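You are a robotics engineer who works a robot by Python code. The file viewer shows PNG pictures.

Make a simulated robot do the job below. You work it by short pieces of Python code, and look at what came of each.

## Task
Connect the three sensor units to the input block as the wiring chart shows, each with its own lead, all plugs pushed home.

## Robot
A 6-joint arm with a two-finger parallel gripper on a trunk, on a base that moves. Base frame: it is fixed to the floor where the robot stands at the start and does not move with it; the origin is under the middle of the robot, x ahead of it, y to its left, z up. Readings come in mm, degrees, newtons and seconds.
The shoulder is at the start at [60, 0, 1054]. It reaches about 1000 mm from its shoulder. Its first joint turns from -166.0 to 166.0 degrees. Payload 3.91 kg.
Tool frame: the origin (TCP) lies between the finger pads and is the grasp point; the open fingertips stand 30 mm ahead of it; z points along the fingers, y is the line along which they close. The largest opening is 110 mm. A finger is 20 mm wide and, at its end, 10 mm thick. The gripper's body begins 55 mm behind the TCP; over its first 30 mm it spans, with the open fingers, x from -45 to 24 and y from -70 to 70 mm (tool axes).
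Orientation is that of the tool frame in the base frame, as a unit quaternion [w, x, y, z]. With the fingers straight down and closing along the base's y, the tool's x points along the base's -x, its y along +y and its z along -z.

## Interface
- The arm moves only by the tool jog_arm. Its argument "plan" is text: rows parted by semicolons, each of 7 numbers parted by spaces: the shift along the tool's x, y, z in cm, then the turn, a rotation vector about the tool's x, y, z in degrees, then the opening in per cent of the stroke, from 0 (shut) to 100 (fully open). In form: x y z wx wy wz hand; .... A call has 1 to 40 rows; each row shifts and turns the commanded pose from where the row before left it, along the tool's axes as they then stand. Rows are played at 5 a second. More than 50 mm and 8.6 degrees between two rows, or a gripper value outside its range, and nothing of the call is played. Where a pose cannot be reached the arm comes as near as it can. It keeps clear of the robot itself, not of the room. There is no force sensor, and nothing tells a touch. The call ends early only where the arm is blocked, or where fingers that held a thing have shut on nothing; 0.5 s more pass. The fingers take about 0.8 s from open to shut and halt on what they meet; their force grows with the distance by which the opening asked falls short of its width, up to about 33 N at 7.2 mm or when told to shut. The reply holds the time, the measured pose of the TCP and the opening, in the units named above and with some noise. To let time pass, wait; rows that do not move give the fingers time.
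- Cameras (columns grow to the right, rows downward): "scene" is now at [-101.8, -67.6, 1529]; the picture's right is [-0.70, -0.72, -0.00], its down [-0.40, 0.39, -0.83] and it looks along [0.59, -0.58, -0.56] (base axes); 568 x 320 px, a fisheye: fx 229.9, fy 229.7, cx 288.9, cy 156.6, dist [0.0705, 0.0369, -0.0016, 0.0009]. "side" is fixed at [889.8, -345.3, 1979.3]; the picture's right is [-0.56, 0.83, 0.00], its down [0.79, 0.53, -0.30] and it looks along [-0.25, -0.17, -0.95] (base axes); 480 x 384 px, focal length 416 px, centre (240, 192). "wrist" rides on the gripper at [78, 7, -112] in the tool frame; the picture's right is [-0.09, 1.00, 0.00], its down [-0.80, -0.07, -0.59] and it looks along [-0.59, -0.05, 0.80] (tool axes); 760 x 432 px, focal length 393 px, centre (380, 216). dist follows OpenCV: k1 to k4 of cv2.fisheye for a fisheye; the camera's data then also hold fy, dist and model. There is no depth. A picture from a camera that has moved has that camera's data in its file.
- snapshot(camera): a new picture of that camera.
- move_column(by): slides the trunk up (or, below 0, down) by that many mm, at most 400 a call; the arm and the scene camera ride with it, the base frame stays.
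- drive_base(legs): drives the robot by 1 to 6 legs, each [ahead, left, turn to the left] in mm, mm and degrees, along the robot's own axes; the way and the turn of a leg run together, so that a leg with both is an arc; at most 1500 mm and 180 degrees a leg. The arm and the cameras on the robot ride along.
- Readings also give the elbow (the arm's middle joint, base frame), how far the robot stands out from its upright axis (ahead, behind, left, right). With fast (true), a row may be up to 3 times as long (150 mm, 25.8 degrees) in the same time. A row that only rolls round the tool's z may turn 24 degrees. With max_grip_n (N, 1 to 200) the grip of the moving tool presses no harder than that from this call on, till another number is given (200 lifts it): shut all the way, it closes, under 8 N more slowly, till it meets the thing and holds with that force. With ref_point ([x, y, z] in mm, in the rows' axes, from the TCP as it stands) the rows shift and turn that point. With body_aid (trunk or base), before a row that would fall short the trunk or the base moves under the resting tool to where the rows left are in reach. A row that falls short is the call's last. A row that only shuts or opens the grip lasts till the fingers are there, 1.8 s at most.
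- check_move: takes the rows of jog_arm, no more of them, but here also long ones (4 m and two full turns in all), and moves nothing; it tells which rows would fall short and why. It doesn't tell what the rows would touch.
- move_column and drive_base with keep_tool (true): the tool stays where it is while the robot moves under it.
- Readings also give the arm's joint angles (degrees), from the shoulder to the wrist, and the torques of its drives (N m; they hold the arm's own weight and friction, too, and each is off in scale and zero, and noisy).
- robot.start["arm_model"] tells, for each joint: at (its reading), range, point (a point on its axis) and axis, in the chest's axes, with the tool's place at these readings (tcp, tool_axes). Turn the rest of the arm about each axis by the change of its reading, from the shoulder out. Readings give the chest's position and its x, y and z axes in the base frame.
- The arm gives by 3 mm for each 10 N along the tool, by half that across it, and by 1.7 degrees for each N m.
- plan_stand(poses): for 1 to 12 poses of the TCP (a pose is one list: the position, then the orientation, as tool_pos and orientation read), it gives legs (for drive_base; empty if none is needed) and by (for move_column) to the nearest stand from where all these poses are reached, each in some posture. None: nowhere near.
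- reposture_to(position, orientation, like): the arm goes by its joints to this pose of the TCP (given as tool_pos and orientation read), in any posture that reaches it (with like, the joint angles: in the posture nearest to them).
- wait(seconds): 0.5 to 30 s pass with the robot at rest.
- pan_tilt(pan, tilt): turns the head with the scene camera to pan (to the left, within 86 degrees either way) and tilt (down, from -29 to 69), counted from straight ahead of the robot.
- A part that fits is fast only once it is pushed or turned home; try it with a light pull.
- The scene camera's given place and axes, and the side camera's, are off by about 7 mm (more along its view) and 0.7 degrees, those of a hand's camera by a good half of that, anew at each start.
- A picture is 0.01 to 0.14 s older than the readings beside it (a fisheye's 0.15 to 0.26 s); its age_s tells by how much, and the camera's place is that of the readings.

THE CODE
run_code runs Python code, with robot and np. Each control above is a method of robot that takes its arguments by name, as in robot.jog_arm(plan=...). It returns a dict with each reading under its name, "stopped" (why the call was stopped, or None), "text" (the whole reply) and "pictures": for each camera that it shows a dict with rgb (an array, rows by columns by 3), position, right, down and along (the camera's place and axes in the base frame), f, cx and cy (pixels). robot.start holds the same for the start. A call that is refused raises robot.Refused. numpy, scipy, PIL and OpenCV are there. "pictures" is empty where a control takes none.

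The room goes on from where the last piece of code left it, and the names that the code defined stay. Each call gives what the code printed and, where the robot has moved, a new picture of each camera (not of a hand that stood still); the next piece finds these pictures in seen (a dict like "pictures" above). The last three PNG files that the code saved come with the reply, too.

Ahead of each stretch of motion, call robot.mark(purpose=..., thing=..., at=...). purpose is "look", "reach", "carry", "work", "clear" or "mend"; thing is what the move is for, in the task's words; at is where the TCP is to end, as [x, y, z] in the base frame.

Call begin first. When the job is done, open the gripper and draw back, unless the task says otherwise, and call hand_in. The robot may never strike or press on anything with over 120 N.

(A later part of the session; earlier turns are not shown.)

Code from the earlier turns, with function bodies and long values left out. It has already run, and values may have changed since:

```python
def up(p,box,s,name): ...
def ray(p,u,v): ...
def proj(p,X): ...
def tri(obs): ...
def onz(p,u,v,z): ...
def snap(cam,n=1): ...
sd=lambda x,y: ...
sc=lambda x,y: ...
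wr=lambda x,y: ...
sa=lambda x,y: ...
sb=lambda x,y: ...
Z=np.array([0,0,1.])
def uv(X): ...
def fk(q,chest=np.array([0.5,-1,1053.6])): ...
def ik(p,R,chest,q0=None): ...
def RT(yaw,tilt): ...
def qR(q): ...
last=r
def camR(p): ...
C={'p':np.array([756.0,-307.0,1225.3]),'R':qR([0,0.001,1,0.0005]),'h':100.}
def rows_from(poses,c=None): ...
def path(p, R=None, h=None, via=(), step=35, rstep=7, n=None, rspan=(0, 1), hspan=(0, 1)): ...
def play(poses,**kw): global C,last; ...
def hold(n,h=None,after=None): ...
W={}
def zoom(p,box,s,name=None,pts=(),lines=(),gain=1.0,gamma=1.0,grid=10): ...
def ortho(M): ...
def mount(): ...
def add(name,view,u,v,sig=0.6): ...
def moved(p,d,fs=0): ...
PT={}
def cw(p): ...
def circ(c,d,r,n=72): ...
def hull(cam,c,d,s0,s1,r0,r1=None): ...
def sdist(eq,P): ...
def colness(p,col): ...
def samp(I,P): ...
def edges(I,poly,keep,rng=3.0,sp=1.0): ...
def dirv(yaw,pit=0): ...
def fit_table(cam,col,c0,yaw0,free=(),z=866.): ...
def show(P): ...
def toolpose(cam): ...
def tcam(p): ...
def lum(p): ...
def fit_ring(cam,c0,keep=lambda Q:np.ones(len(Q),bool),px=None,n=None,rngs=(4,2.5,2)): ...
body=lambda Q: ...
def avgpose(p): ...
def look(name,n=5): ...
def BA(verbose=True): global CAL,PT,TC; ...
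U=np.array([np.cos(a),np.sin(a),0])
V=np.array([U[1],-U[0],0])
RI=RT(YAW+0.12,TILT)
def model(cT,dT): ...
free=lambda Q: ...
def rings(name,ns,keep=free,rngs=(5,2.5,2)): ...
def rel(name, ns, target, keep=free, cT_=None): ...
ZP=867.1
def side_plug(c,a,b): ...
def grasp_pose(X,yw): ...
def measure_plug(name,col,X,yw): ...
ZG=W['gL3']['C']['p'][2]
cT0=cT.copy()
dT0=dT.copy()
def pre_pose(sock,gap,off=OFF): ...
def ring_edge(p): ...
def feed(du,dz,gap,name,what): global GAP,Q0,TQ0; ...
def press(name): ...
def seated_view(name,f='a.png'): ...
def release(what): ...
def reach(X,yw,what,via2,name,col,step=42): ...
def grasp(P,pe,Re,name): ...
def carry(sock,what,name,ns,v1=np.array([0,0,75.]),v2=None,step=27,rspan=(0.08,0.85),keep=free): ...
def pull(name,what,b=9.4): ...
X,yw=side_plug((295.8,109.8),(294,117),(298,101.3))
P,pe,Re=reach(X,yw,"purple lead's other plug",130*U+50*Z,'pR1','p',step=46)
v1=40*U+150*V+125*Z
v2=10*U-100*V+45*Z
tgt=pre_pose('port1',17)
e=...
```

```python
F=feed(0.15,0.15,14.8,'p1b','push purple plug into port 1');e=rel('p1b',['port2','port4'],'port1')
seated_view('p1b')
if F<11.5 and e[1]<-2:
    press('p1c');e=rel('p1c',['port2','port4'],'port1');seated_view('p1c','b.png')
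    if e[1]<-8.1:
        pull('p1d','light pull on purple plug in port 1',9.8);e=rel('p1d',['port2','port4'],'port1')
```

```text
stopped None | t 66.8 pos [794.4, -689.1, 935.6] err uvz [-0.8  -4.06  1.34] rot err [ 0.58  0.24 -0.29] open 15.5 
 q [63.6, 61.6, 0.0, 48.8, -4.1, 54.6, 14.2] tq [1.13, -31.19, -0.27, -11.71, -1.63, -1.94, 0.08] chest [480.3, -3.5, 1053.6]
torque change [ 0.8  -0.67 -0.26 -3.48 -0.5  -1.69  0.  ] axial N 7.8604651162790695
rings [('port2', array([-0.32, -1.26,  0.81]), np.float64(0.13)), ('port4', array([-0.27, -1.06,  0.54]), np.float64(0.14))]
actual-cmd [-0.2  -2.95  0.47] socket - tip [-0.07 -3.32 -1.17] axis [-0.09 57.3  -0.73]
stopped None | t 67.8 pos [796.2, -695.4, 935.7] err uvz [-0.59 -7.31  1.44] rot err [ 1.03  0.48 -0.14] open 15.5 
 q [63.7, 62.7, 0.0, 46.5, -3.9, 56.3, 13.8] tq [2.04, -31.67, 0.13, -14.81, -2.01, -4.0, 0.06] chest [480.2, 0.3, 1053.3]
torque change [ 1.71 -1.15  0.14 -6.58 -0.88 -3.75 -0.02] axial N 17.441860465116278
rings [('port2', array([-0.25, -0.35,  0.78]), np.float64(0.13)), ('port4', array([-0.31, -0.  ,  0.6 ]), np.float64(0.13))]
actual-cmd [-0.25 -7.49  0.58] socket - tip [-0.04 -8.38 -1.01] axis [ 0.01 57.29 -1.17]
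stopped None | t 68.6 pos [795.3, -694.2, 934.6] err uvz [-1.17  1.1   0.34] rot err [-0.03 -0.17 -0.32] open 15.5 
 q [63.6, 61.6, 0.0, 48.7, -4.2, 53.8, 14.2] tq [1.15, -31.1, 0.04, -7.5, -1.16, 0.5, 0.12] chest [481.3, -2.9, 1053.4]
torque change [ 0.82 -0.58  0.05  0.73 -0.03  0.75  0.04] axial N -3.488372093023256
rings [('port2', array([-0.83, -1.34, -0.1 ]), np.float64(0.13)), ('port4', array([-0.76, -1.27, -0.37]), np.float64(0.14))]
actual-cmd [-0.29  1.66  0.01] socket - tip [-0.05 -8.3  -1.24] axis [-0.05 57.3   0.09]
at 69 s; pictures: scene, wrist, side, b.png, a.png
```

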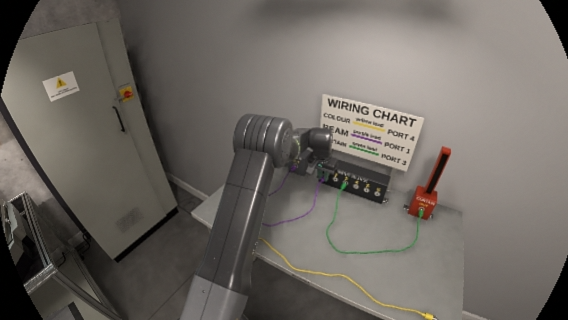

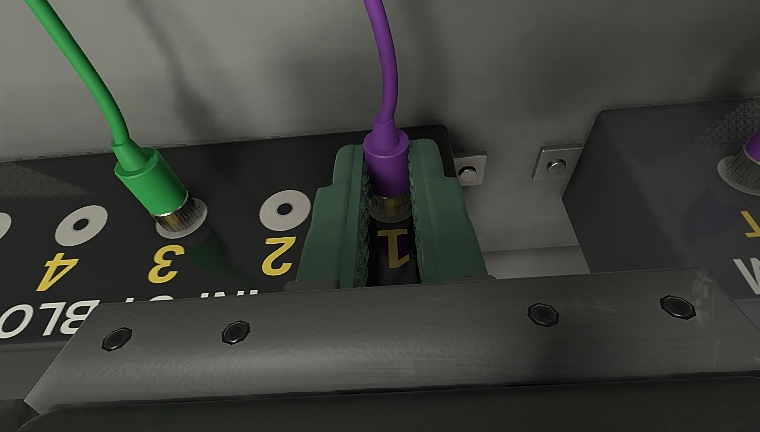

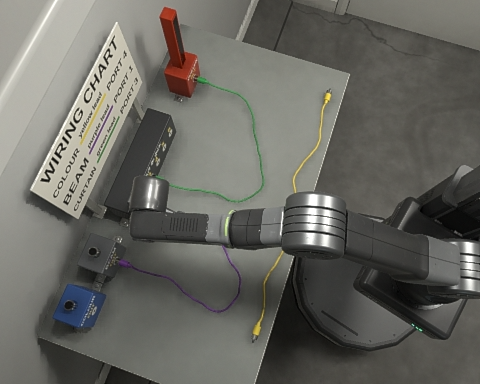

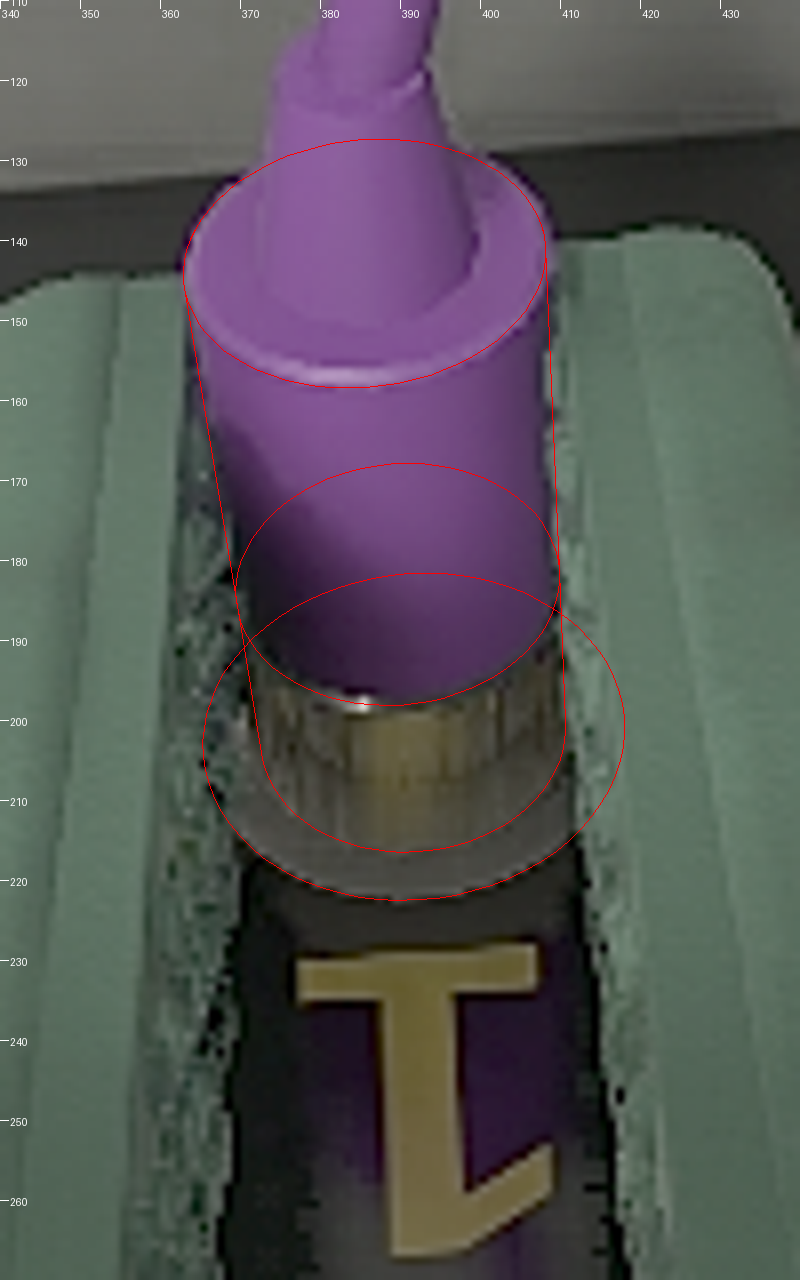

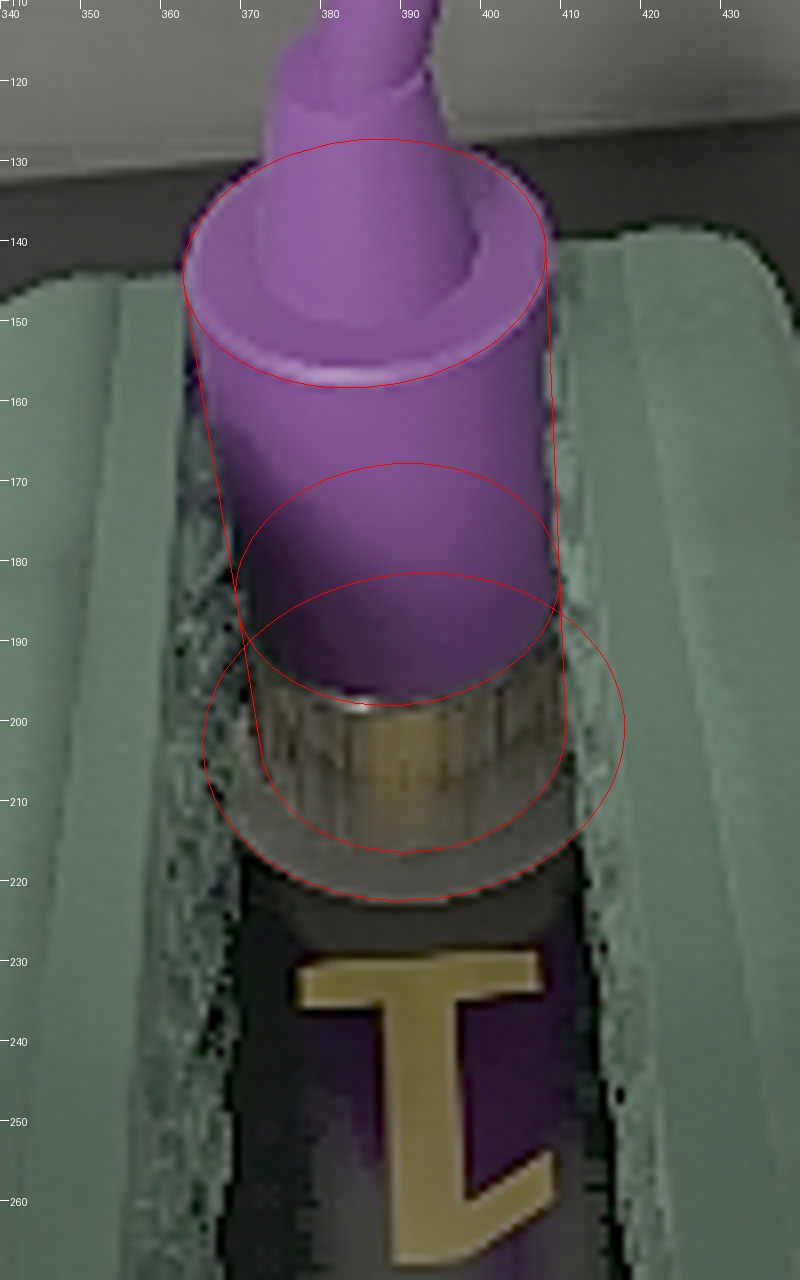

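```python
release('purple plug in port 1')
P,pe,Re=reach(PT['yellowL body'],14.3,"yellow lead's left plug",-40*U+70*V+50*Z,'yL1','y',step=42)
```

```text
stopped None | t 69.5 pos [795.5, -692.8, 934.8] err uvz [-0.64 -1.8   0.54] rot err [-0.2  -0.18 -0.24] open 39.1 
 q [63.6, 61.5, 0.0, 48.9, -4.2, 53.7, 14.2] tq [0.86, -30.47, 0.06, -8.71, -1.06, -0.18, 0.04] chest [481.6, -3.0, 1053.1]
17 every row is in reach [array([ 0.26, -3.89,  8.94]), array([  2.37, -14.38,  25.23]), array([  9.07, -35.45,  44.25])]
stopped None | t 73.2 pos [874.2, -298.6, 945.3] err uvz [ 0.94 -0.44  2.88] rot err [-0.14  0.23 -0.28] open 39.1 
 q [39.4, 33.6, 0.0, 99.0, 20.0, 39.5, -68.3] tq [0.95, -19.15, -0.13, -5.99, -0.58, 0.0, 0.08] chest [482.2, -2.5, 1054.3]
{'x': 889.32, 'y': -292.6, 'yaw': 14.63, 'z': 867.1, 'pit': 0.0, 'r': 8.05, 'L': 21.2, 'rms': 0.14}
actual-cmd [0.97 0.7  1.55] [-0.17  0.22 -0.25] plug in tool [ 5.5  2.3 78.3]
at 73 s; pictures: scene, wrist, side, a.png
```

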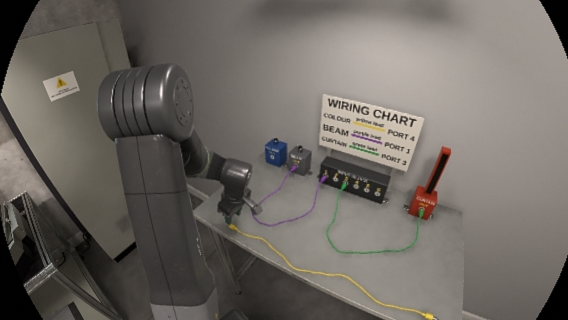

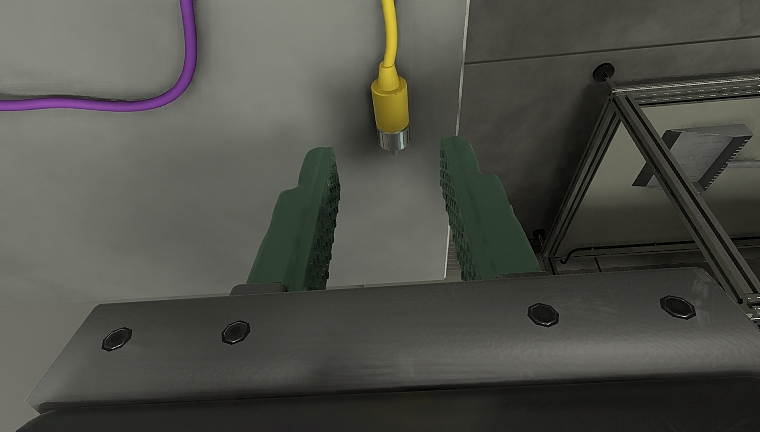

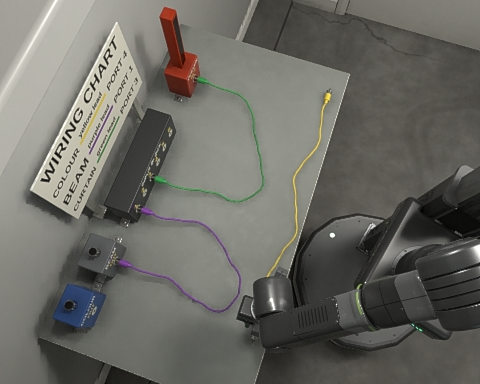

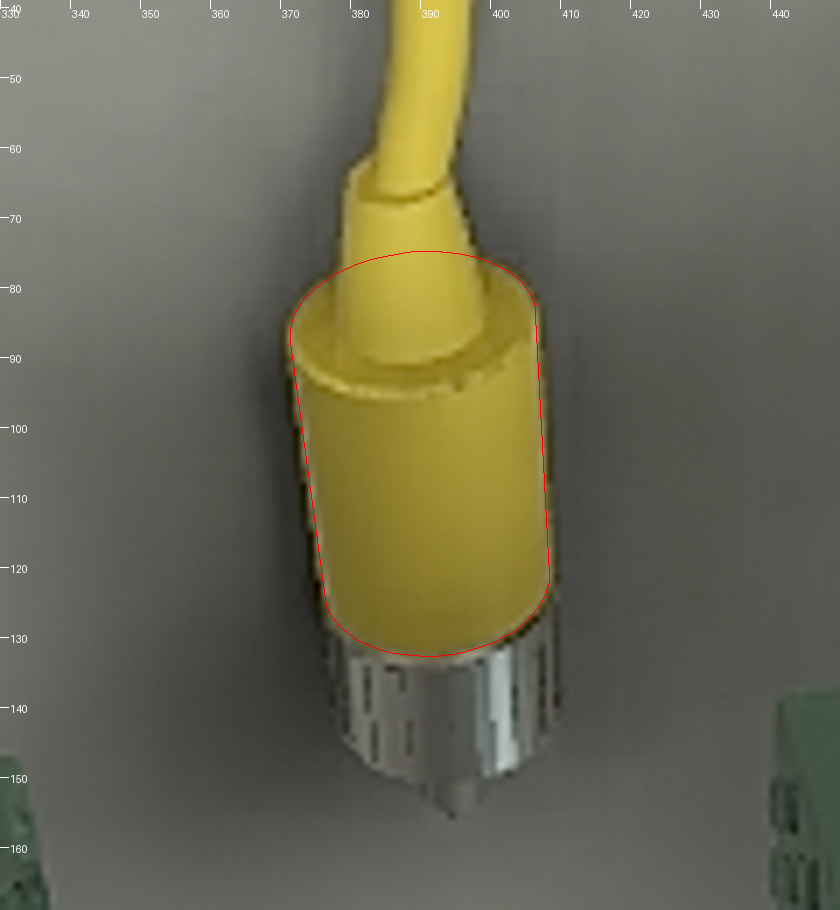

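```python
P3,E,h=fit_table(cw(W['yL1']),'y',P['c'],P['yaw'],free=('r','L'),z=ZP);show(P3)
ZG0=ZG;ZG=ZG0-0.5
grasp(P,pe,Re,'yL2')
```

```text
{'x': 889.36, 'y': -292.59, 'yaw': 14.63, 'z': 867.1, 'pit': 0.0, 'r': 8.12, 'L': 20.93, 'rms': 0.08}
grasp cmd [ 883.66 -294.52  890.8 ]
stopped None | t 75.2 pos [883.1, -294.0, 894.7] err uvz [ 0.02 -0.65  2.74] rot err [ 0.02  0.36 -0.23] open 15.6 
 q [38.5, 40.2, 0.0, 98.9, 23.2, 33.5, -71.8] tq [0.52, -20.11, -0.04, -4.9, -0.62, -0.04, 0.07] chest [482.4, -2.6, 1054.3]
at 75 s; pictures: scene, wrist, side, a.png
```

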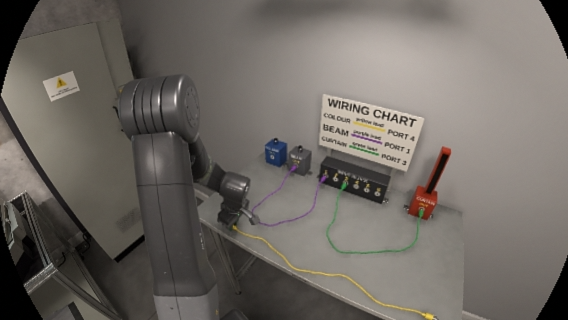

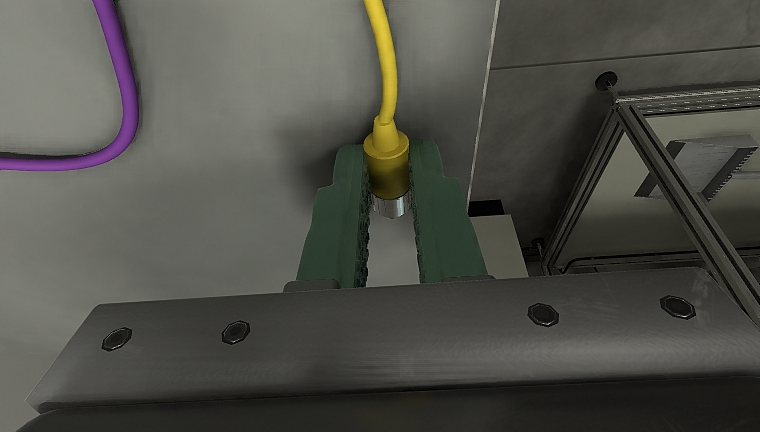

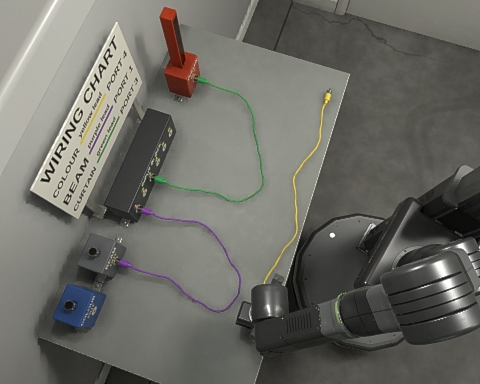

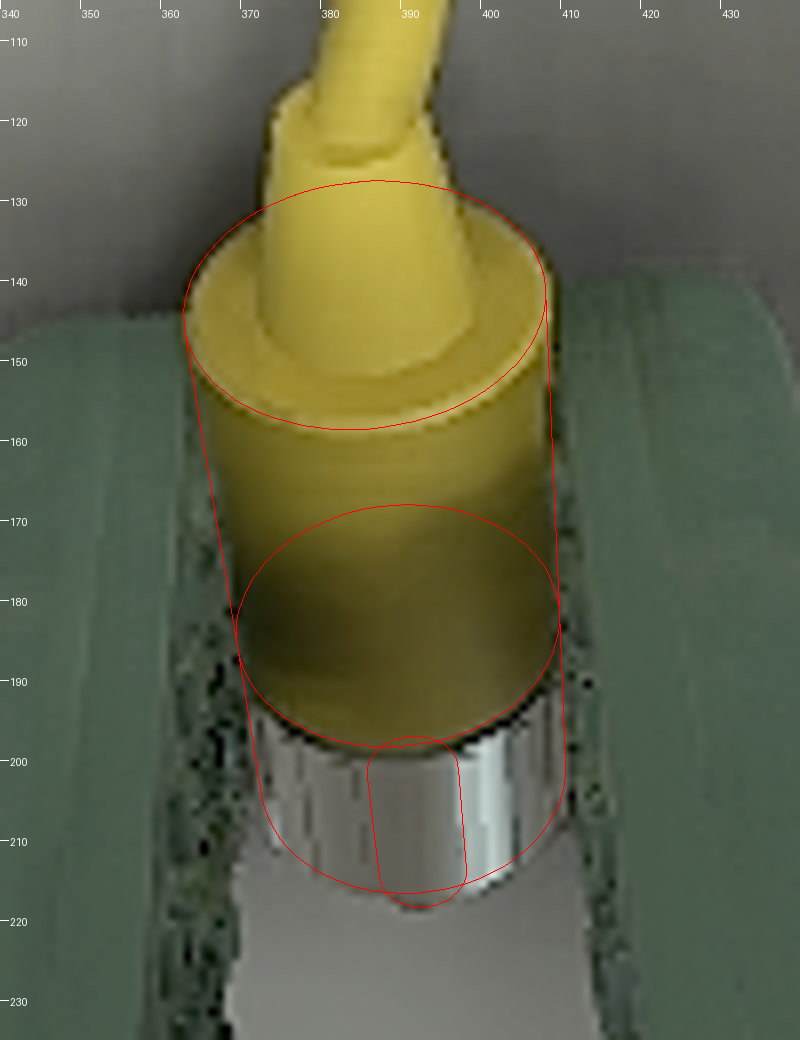

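```python
cT=cT0+0.55*dT0
e=carry('colour',"yellow lead's plug to the COLOUR sensor",'co1',['colour'],v1=115*Z+40*V+30*U,v2=-120*V+25*Z,step=28,rspan=(0.1,0.9))
sideN=snap('side',4);zoom(sideN,(200,70,360,330),5,'b.png')
```

```text
18 [1057.8  -603.85  934.15] every row is in reach
stopped None | t 79.5 pos [1056.9, -603.0, 935.6] err uvz [-0.66 -1.04  1.45] rot err [ 0.02  0.1  -0.19] open 15.7 
 q [42.3, 71.4, 0.0, 29.0, -9.7, 66.4, 36.2] tq [0.41, -33.84, -0.01, -9.16, -1.19, -0.27, 0.05] chest [482.2, -2.4, 1053.5]
rings [('colour', array([-0.59, -0.61,  0.61]), np.float64(0.13))]
actual-cmd [ 0.35 -0.15  0.45] socket - tip [-0.55 15.42 -1.38] axis [ 0.09 57.3  -0.14]
at 80 s; pictures: scene, wrist, side, a.png, b.png
```

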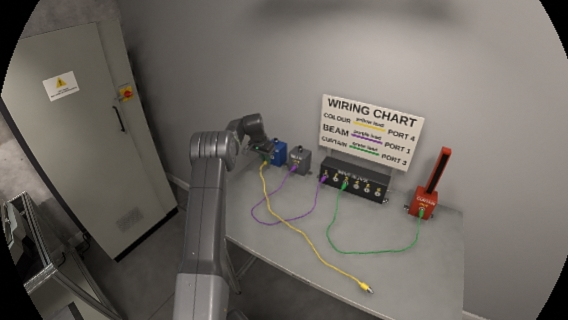

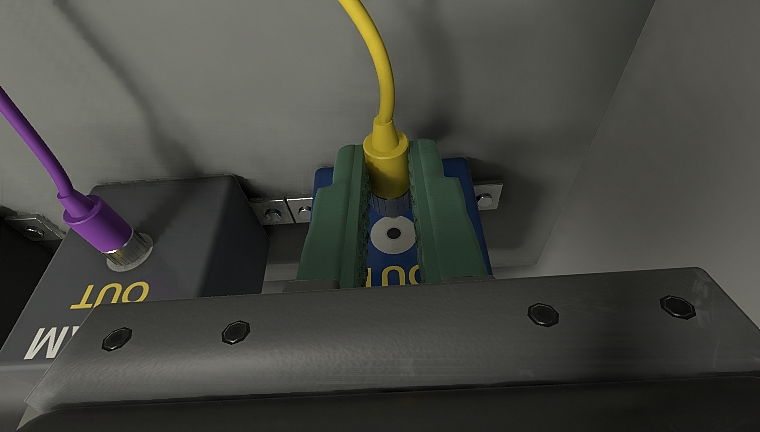

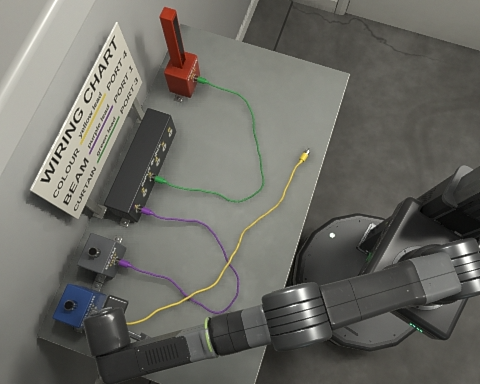

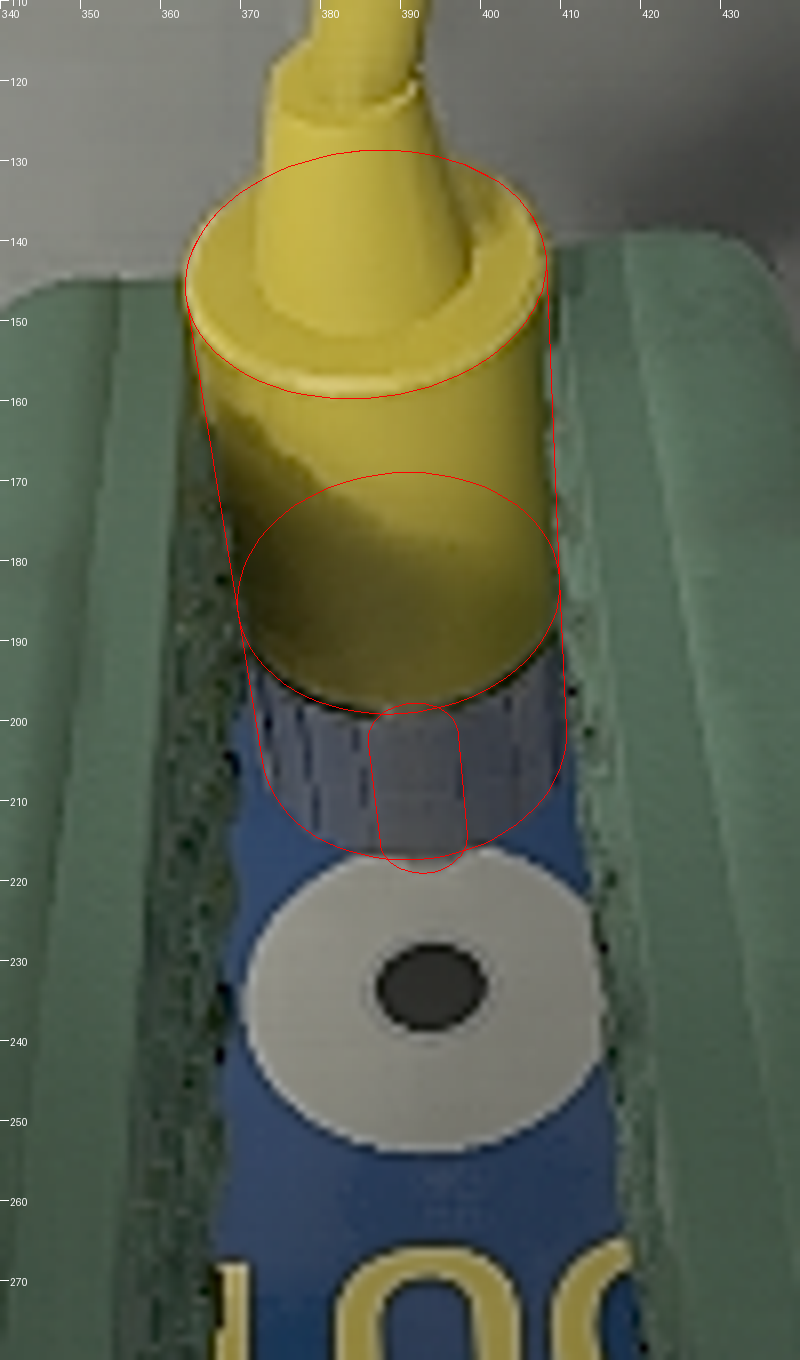

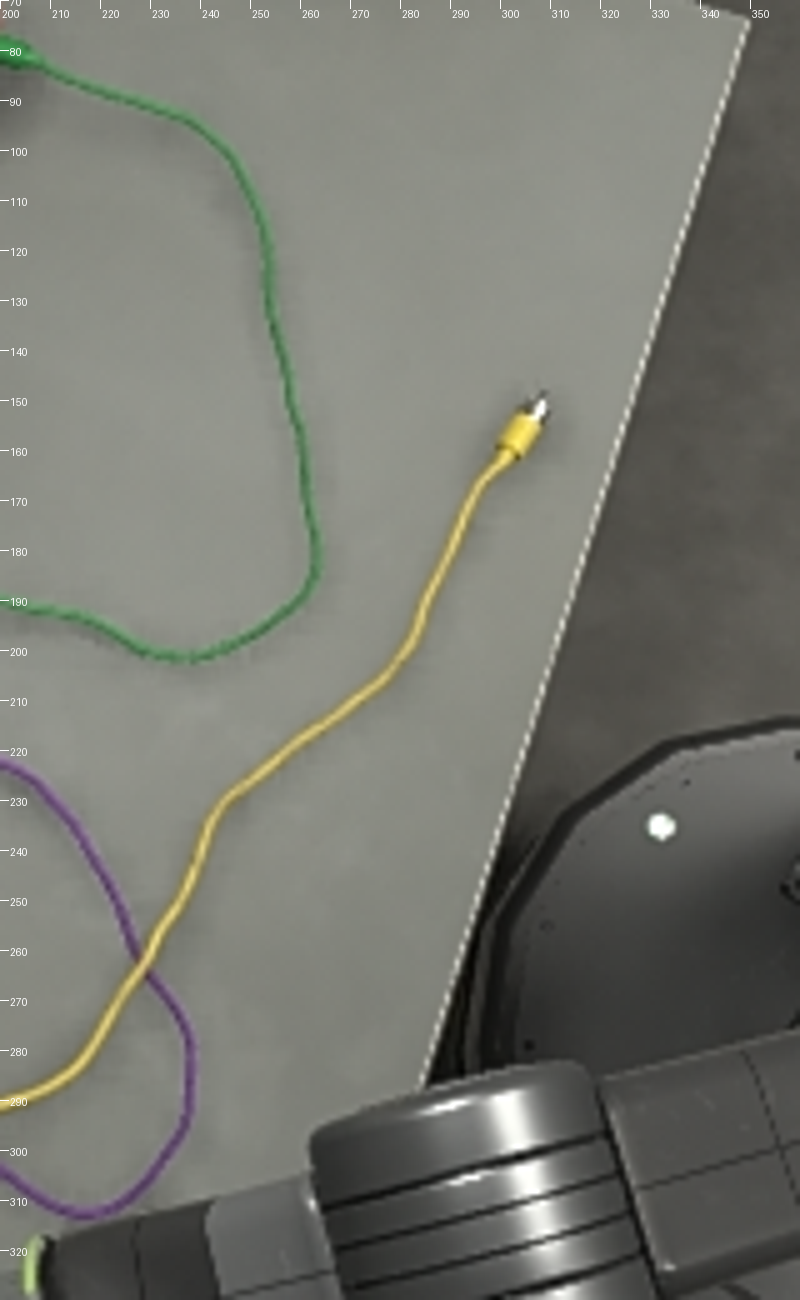

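```python
F=feed(-0.7,-0.1,15.2,'co2','push yellow plug into the COLOUR sensor');seated_view('co2')
if F<10.5: press('co3');seated_view('co3','b.png')
```

```text
stopped None | t 81.3 pos [1061.7, -622.6, 935.6] err uvz [-0.11 -3.06  1.55] rot err [ 0.38  0.54 -0.33] open 15.7 
 q [43.2, 75.7, 0.0, 19.7, -9.0, 71.8, 34.4] tq [2.56, -34.99, -0.05, -12.08, -2.0, -2.41, -0.03] chest [480.2, -0.4, 1054.9]
torque change [ 2.15 -1.15 -0.04 -2.92 -0.81 -2.14 -0.08] axial N 9.953488372093023
stopped None | t 82.4 pos [1062.9, -627.1, 936.9] err uvz [-0.05 -8.2   2.85] rot err [ 1.16  0.81 -0.27] open 15.7 
 q [43.5, 78.0, 0.0, 14.8, -8.4, 75.2, 33.5] tq [5.99, -38.44, -0.04, -15.7, -3.35, -5.49, -0.05] chest [481.1, 1.1, 1053.0]
torque change [ 5.58 -4.6  -0.03 -6.54 -2.16 -5.22 -0.1 ] axial N 24.279069767441865
at 82 s; pictures: scene, wrist, side, a.png, b.png
```

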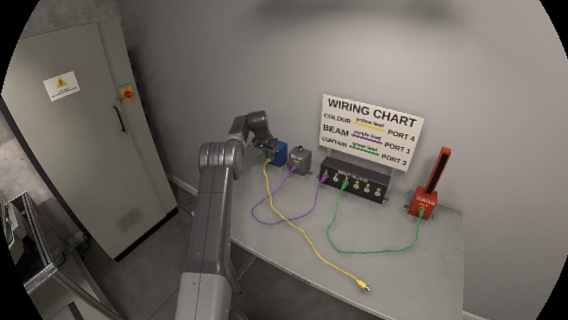

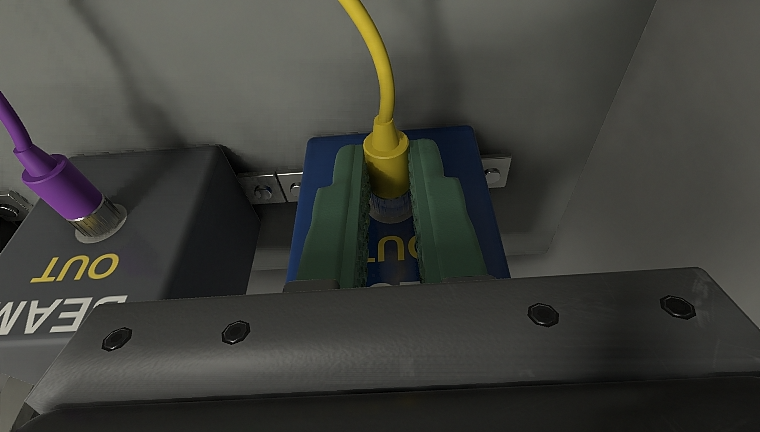

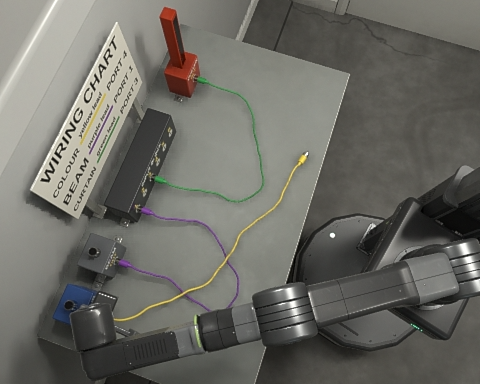

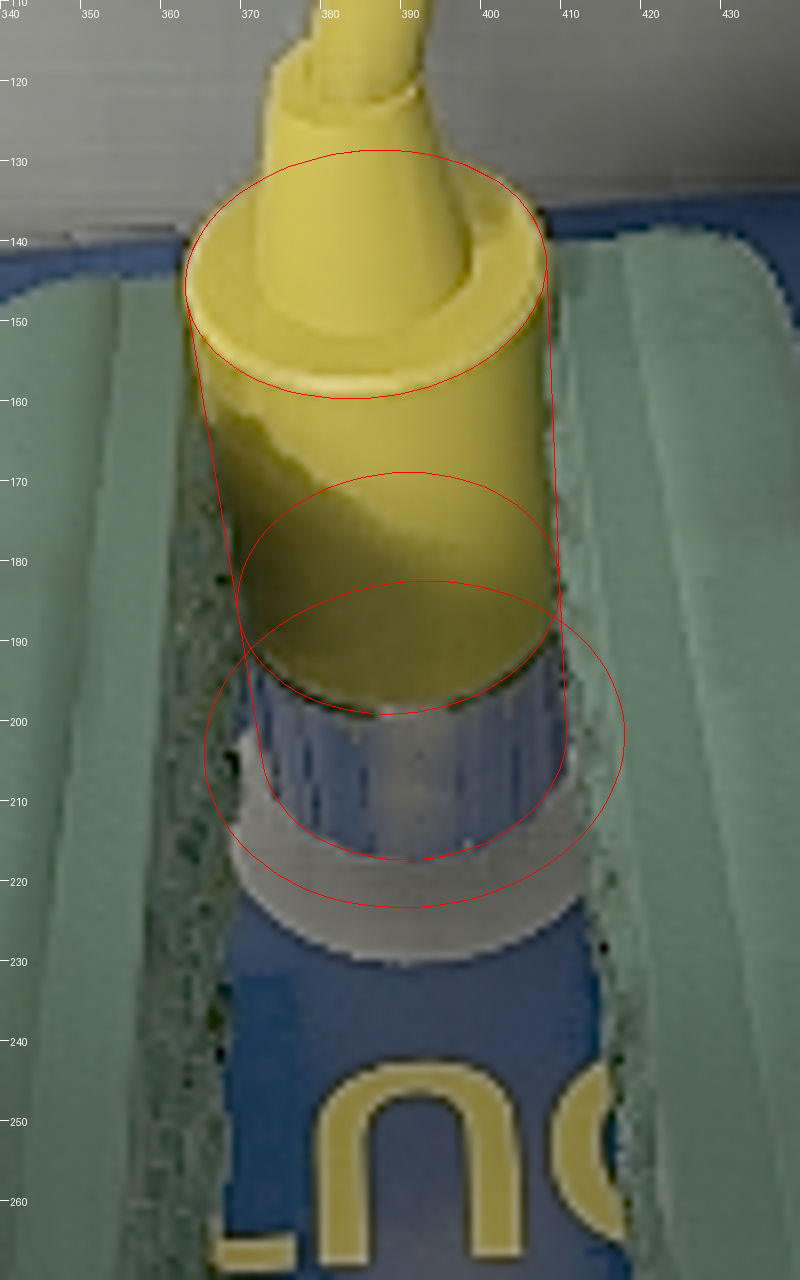

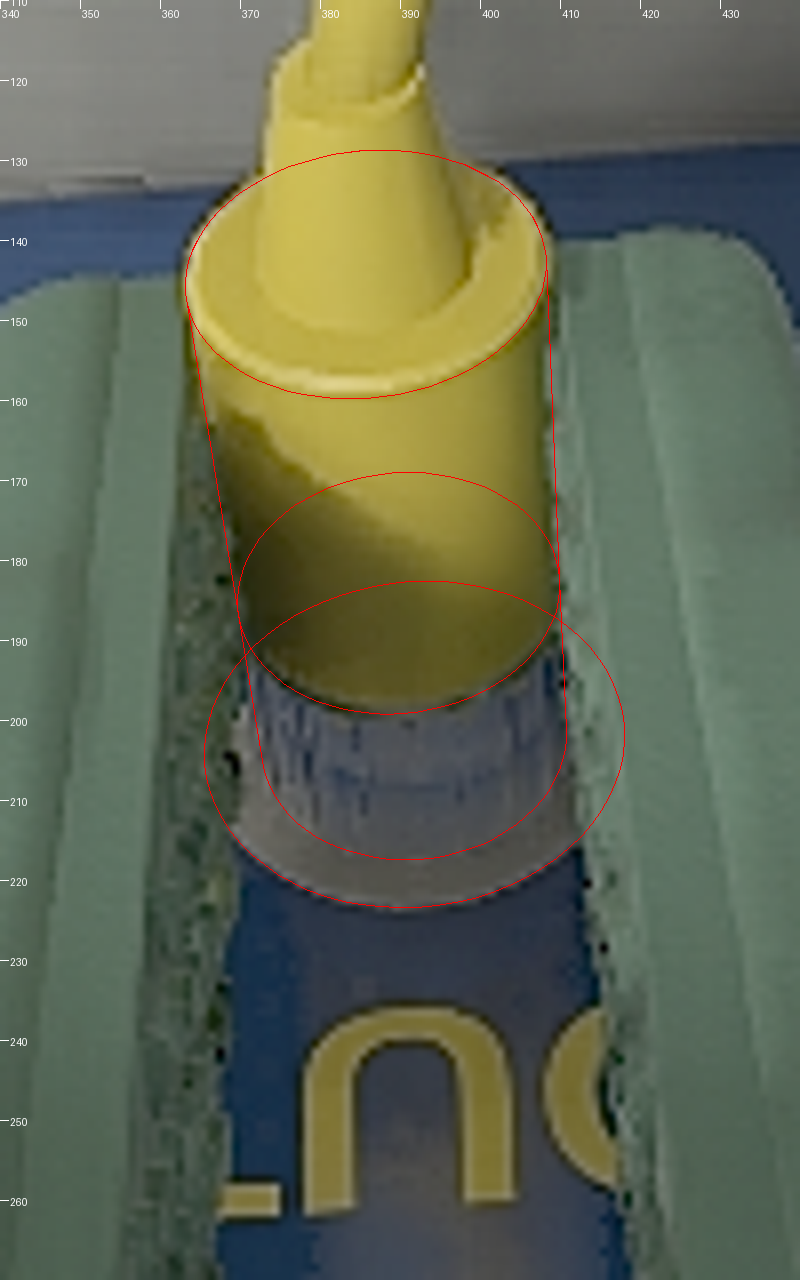

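```python
pull('co4','light pull on yellow plug in the COLOUR sensor',9.8)
sideN=snap('side',4);zoom(sideN,(260,130,340,210),11,'b.png')
```

```text
stopped None | t 83.1 pos [1063.6, -625.9, 935.2] err uvz [0.93 0.6  1.15] rot err [ 0.24  0.23 -0.04] open 15.7 
 q [43.3, 76.0, 0.0, 19.0, -9.0, 71.8, 34.2] tq [0.12, -34.66, -0.02, -9.93, -1.33, -0.74, 0.08] chest [482.5, -2.6, 1053.4]
torque change [-0.29 -0.82 -0.01 -0.77 -0.14 -0.47  0.03] axial N 2.186046511627907
at 83 s; pictures: scene, wrist, side, a.png, b.png
```

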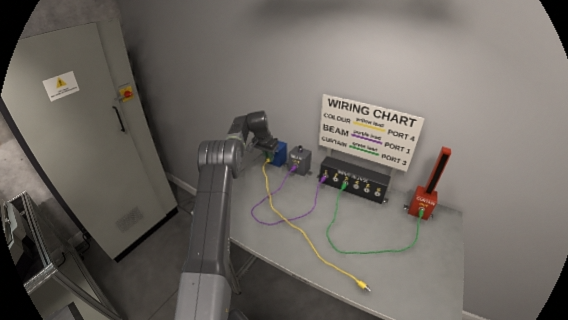

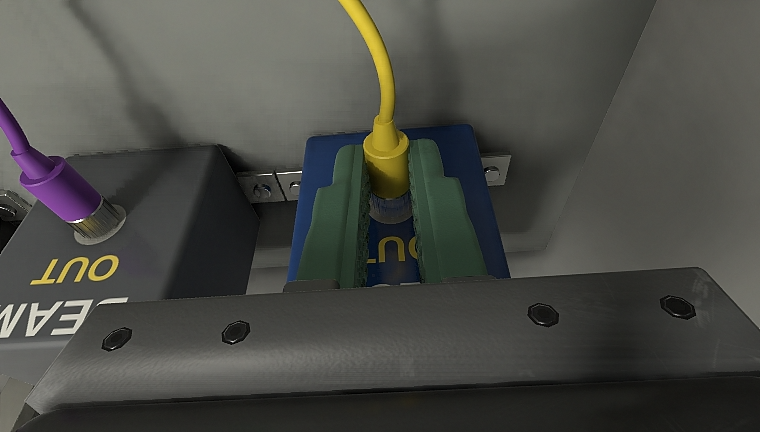

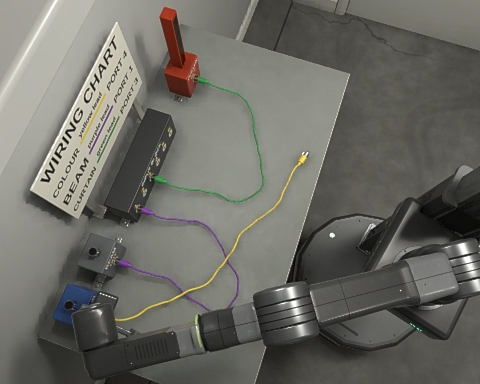

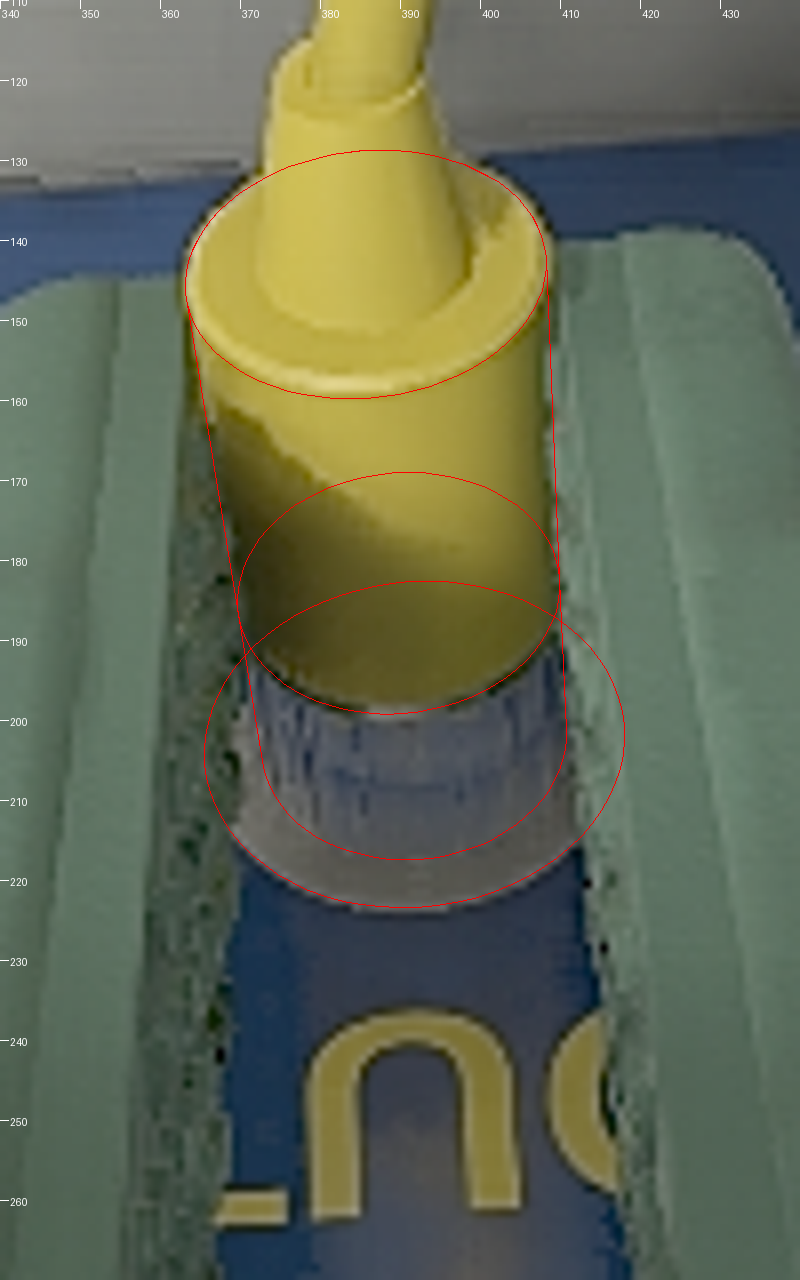

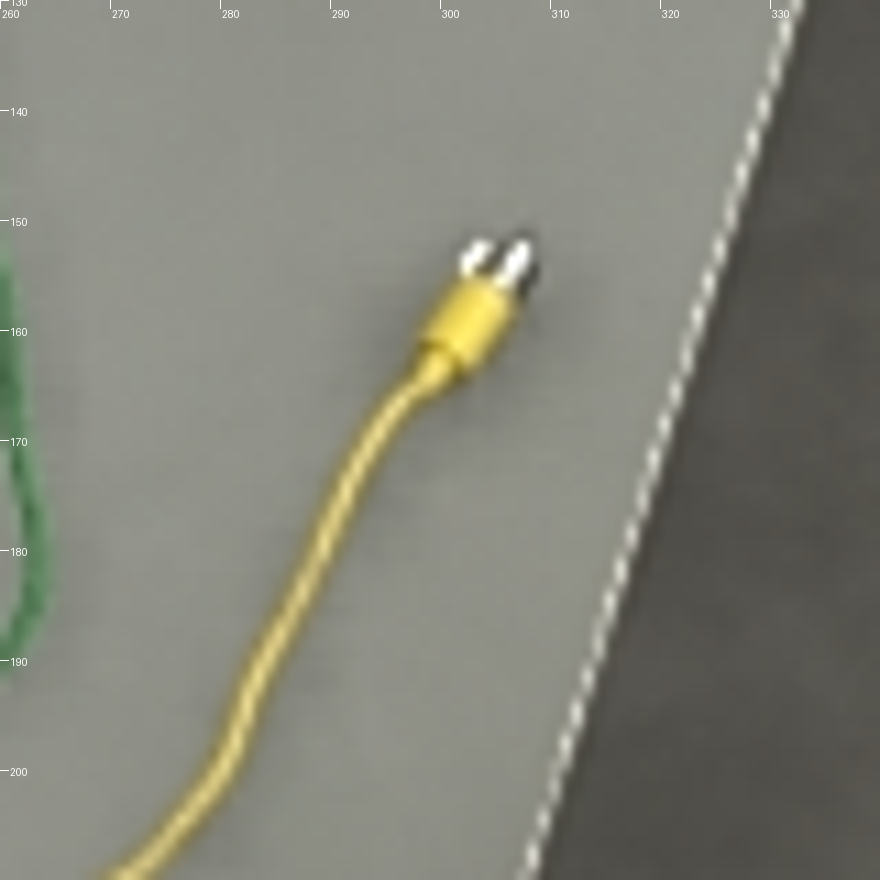

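```python
play([(C['p']-2.2*V,C['R'],0)]);look('co5');print('axial N',-(last['joint torques'][5]-TQ0[5])/0.215);seated_view('co5')
X,yw=side_plug((302.6,159.2),(298.6,165),(308.3,150.8));print(X,uv(X),yw)
G,R=grasp_pose(X,yw);print(ik(G,R,np.array([481,-2,1053.6])))
```

```text
stopped None | t 83.7 pos [1063.4, -625.5, 934.8] err uvz [0.83 2.37 0.75] rot err [-0.47  0.05 -0.11] open 15.7 
 q [43.2, 75.1, 0.0, 21.1, -9.4, 70.0, 34.6] tq [-2.45, -33.77, -0.12, -7.63, -0.44, 1.14, 0.11] chest [483.2, -3.5, 1054.3]
axial N -6.558139534883721
[ 427.56 -432.09  867.1 ] [308.78 523.61 867.1 ] 178.9074549100626
(array([  89.27,   42.72,   -0.  ,  104.86,  -27.77,   36.27, -245.1 ]), np.float64(1.837657504001681e-13))
at 84 s; pictures: scene, wrist, side, a.png
```

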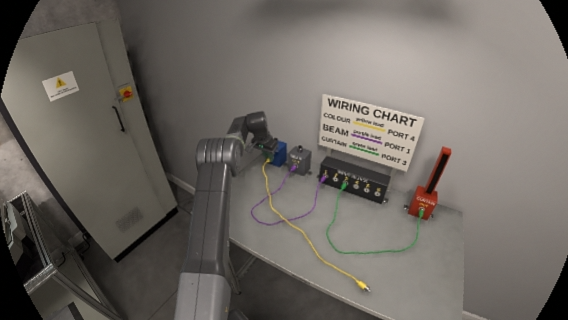

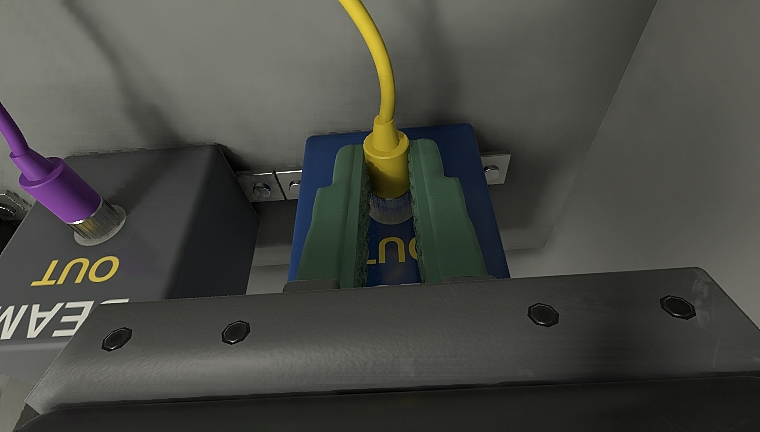

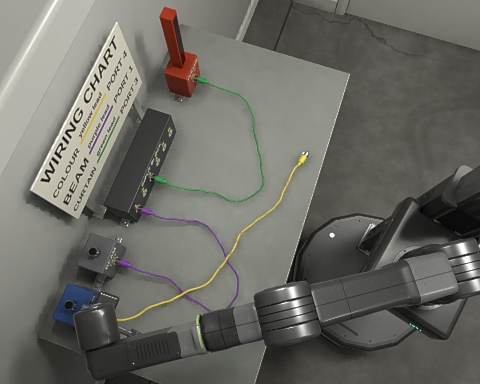

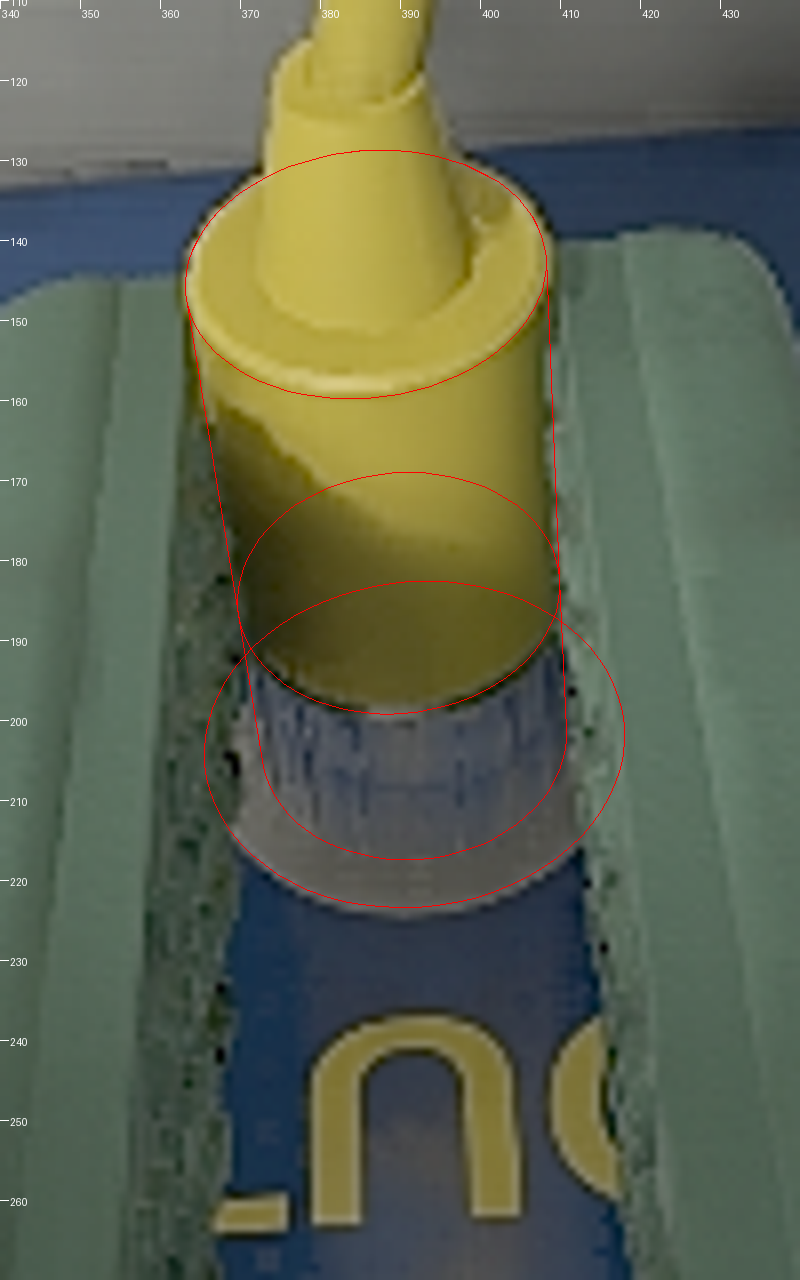

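```python
release('yellow plug in the COLOUR sensor')
P,pe,Re=reach(X+np.array([1.5,1.5,0]),yw,"yellow lead's other plug",130*U+70*V+50*Z,'yR1','y',step=46)
```

```text
stopped None | t 85.1 pos [1062.9, -624.3, 935.9] err uvz [ 0.64 -0.52  1.85] rot err [-0.11  0.34 -0.14] open 39.2 
 q [43.2, 75.5, 0.0, 20.1, -9.4, 71.1, 34.5] tq [0.48, -35.02, -0.08, -9.09, -1.29, -0.23, 0.08] chest [481.0, -2.7, 1054.4]
19 every row is in reach [array([-1.53, -5.39, 11.99]), array([-12.58, -19.19,  31.51]), array([-39.61, -41.85,  49.63])]
stopped None | t 89.9 pos [446.5, -430.3, 945.1] err uvz [ 0.15 -2.24  2.66] rot err [-0.06 -0.01 -0.17] open 39.2 
 q [86.8, 35.7, 0.0, 103.6, -23.1, 44.3, 111.5] tq [0.4, -18.69, 0.08, -5.39, -1.01, 0.1, 0.09] chest [481.0, -2.6, 1054.0]
{'x': 428.39, 'y': -431.73, 'yaw': 178.65, 'z': 867.1, 'pit': 0.0, 'r': 8.05, 'L': 21.2, 'rms': 0.18}
actual-cmd [-0.33  2.72  1.75] [ 0.05 -0.12 -0.33] plug in tool [ 3.66  2.46 79.11]
at 90 s; pictures: scene, wrist, side, a.png
```

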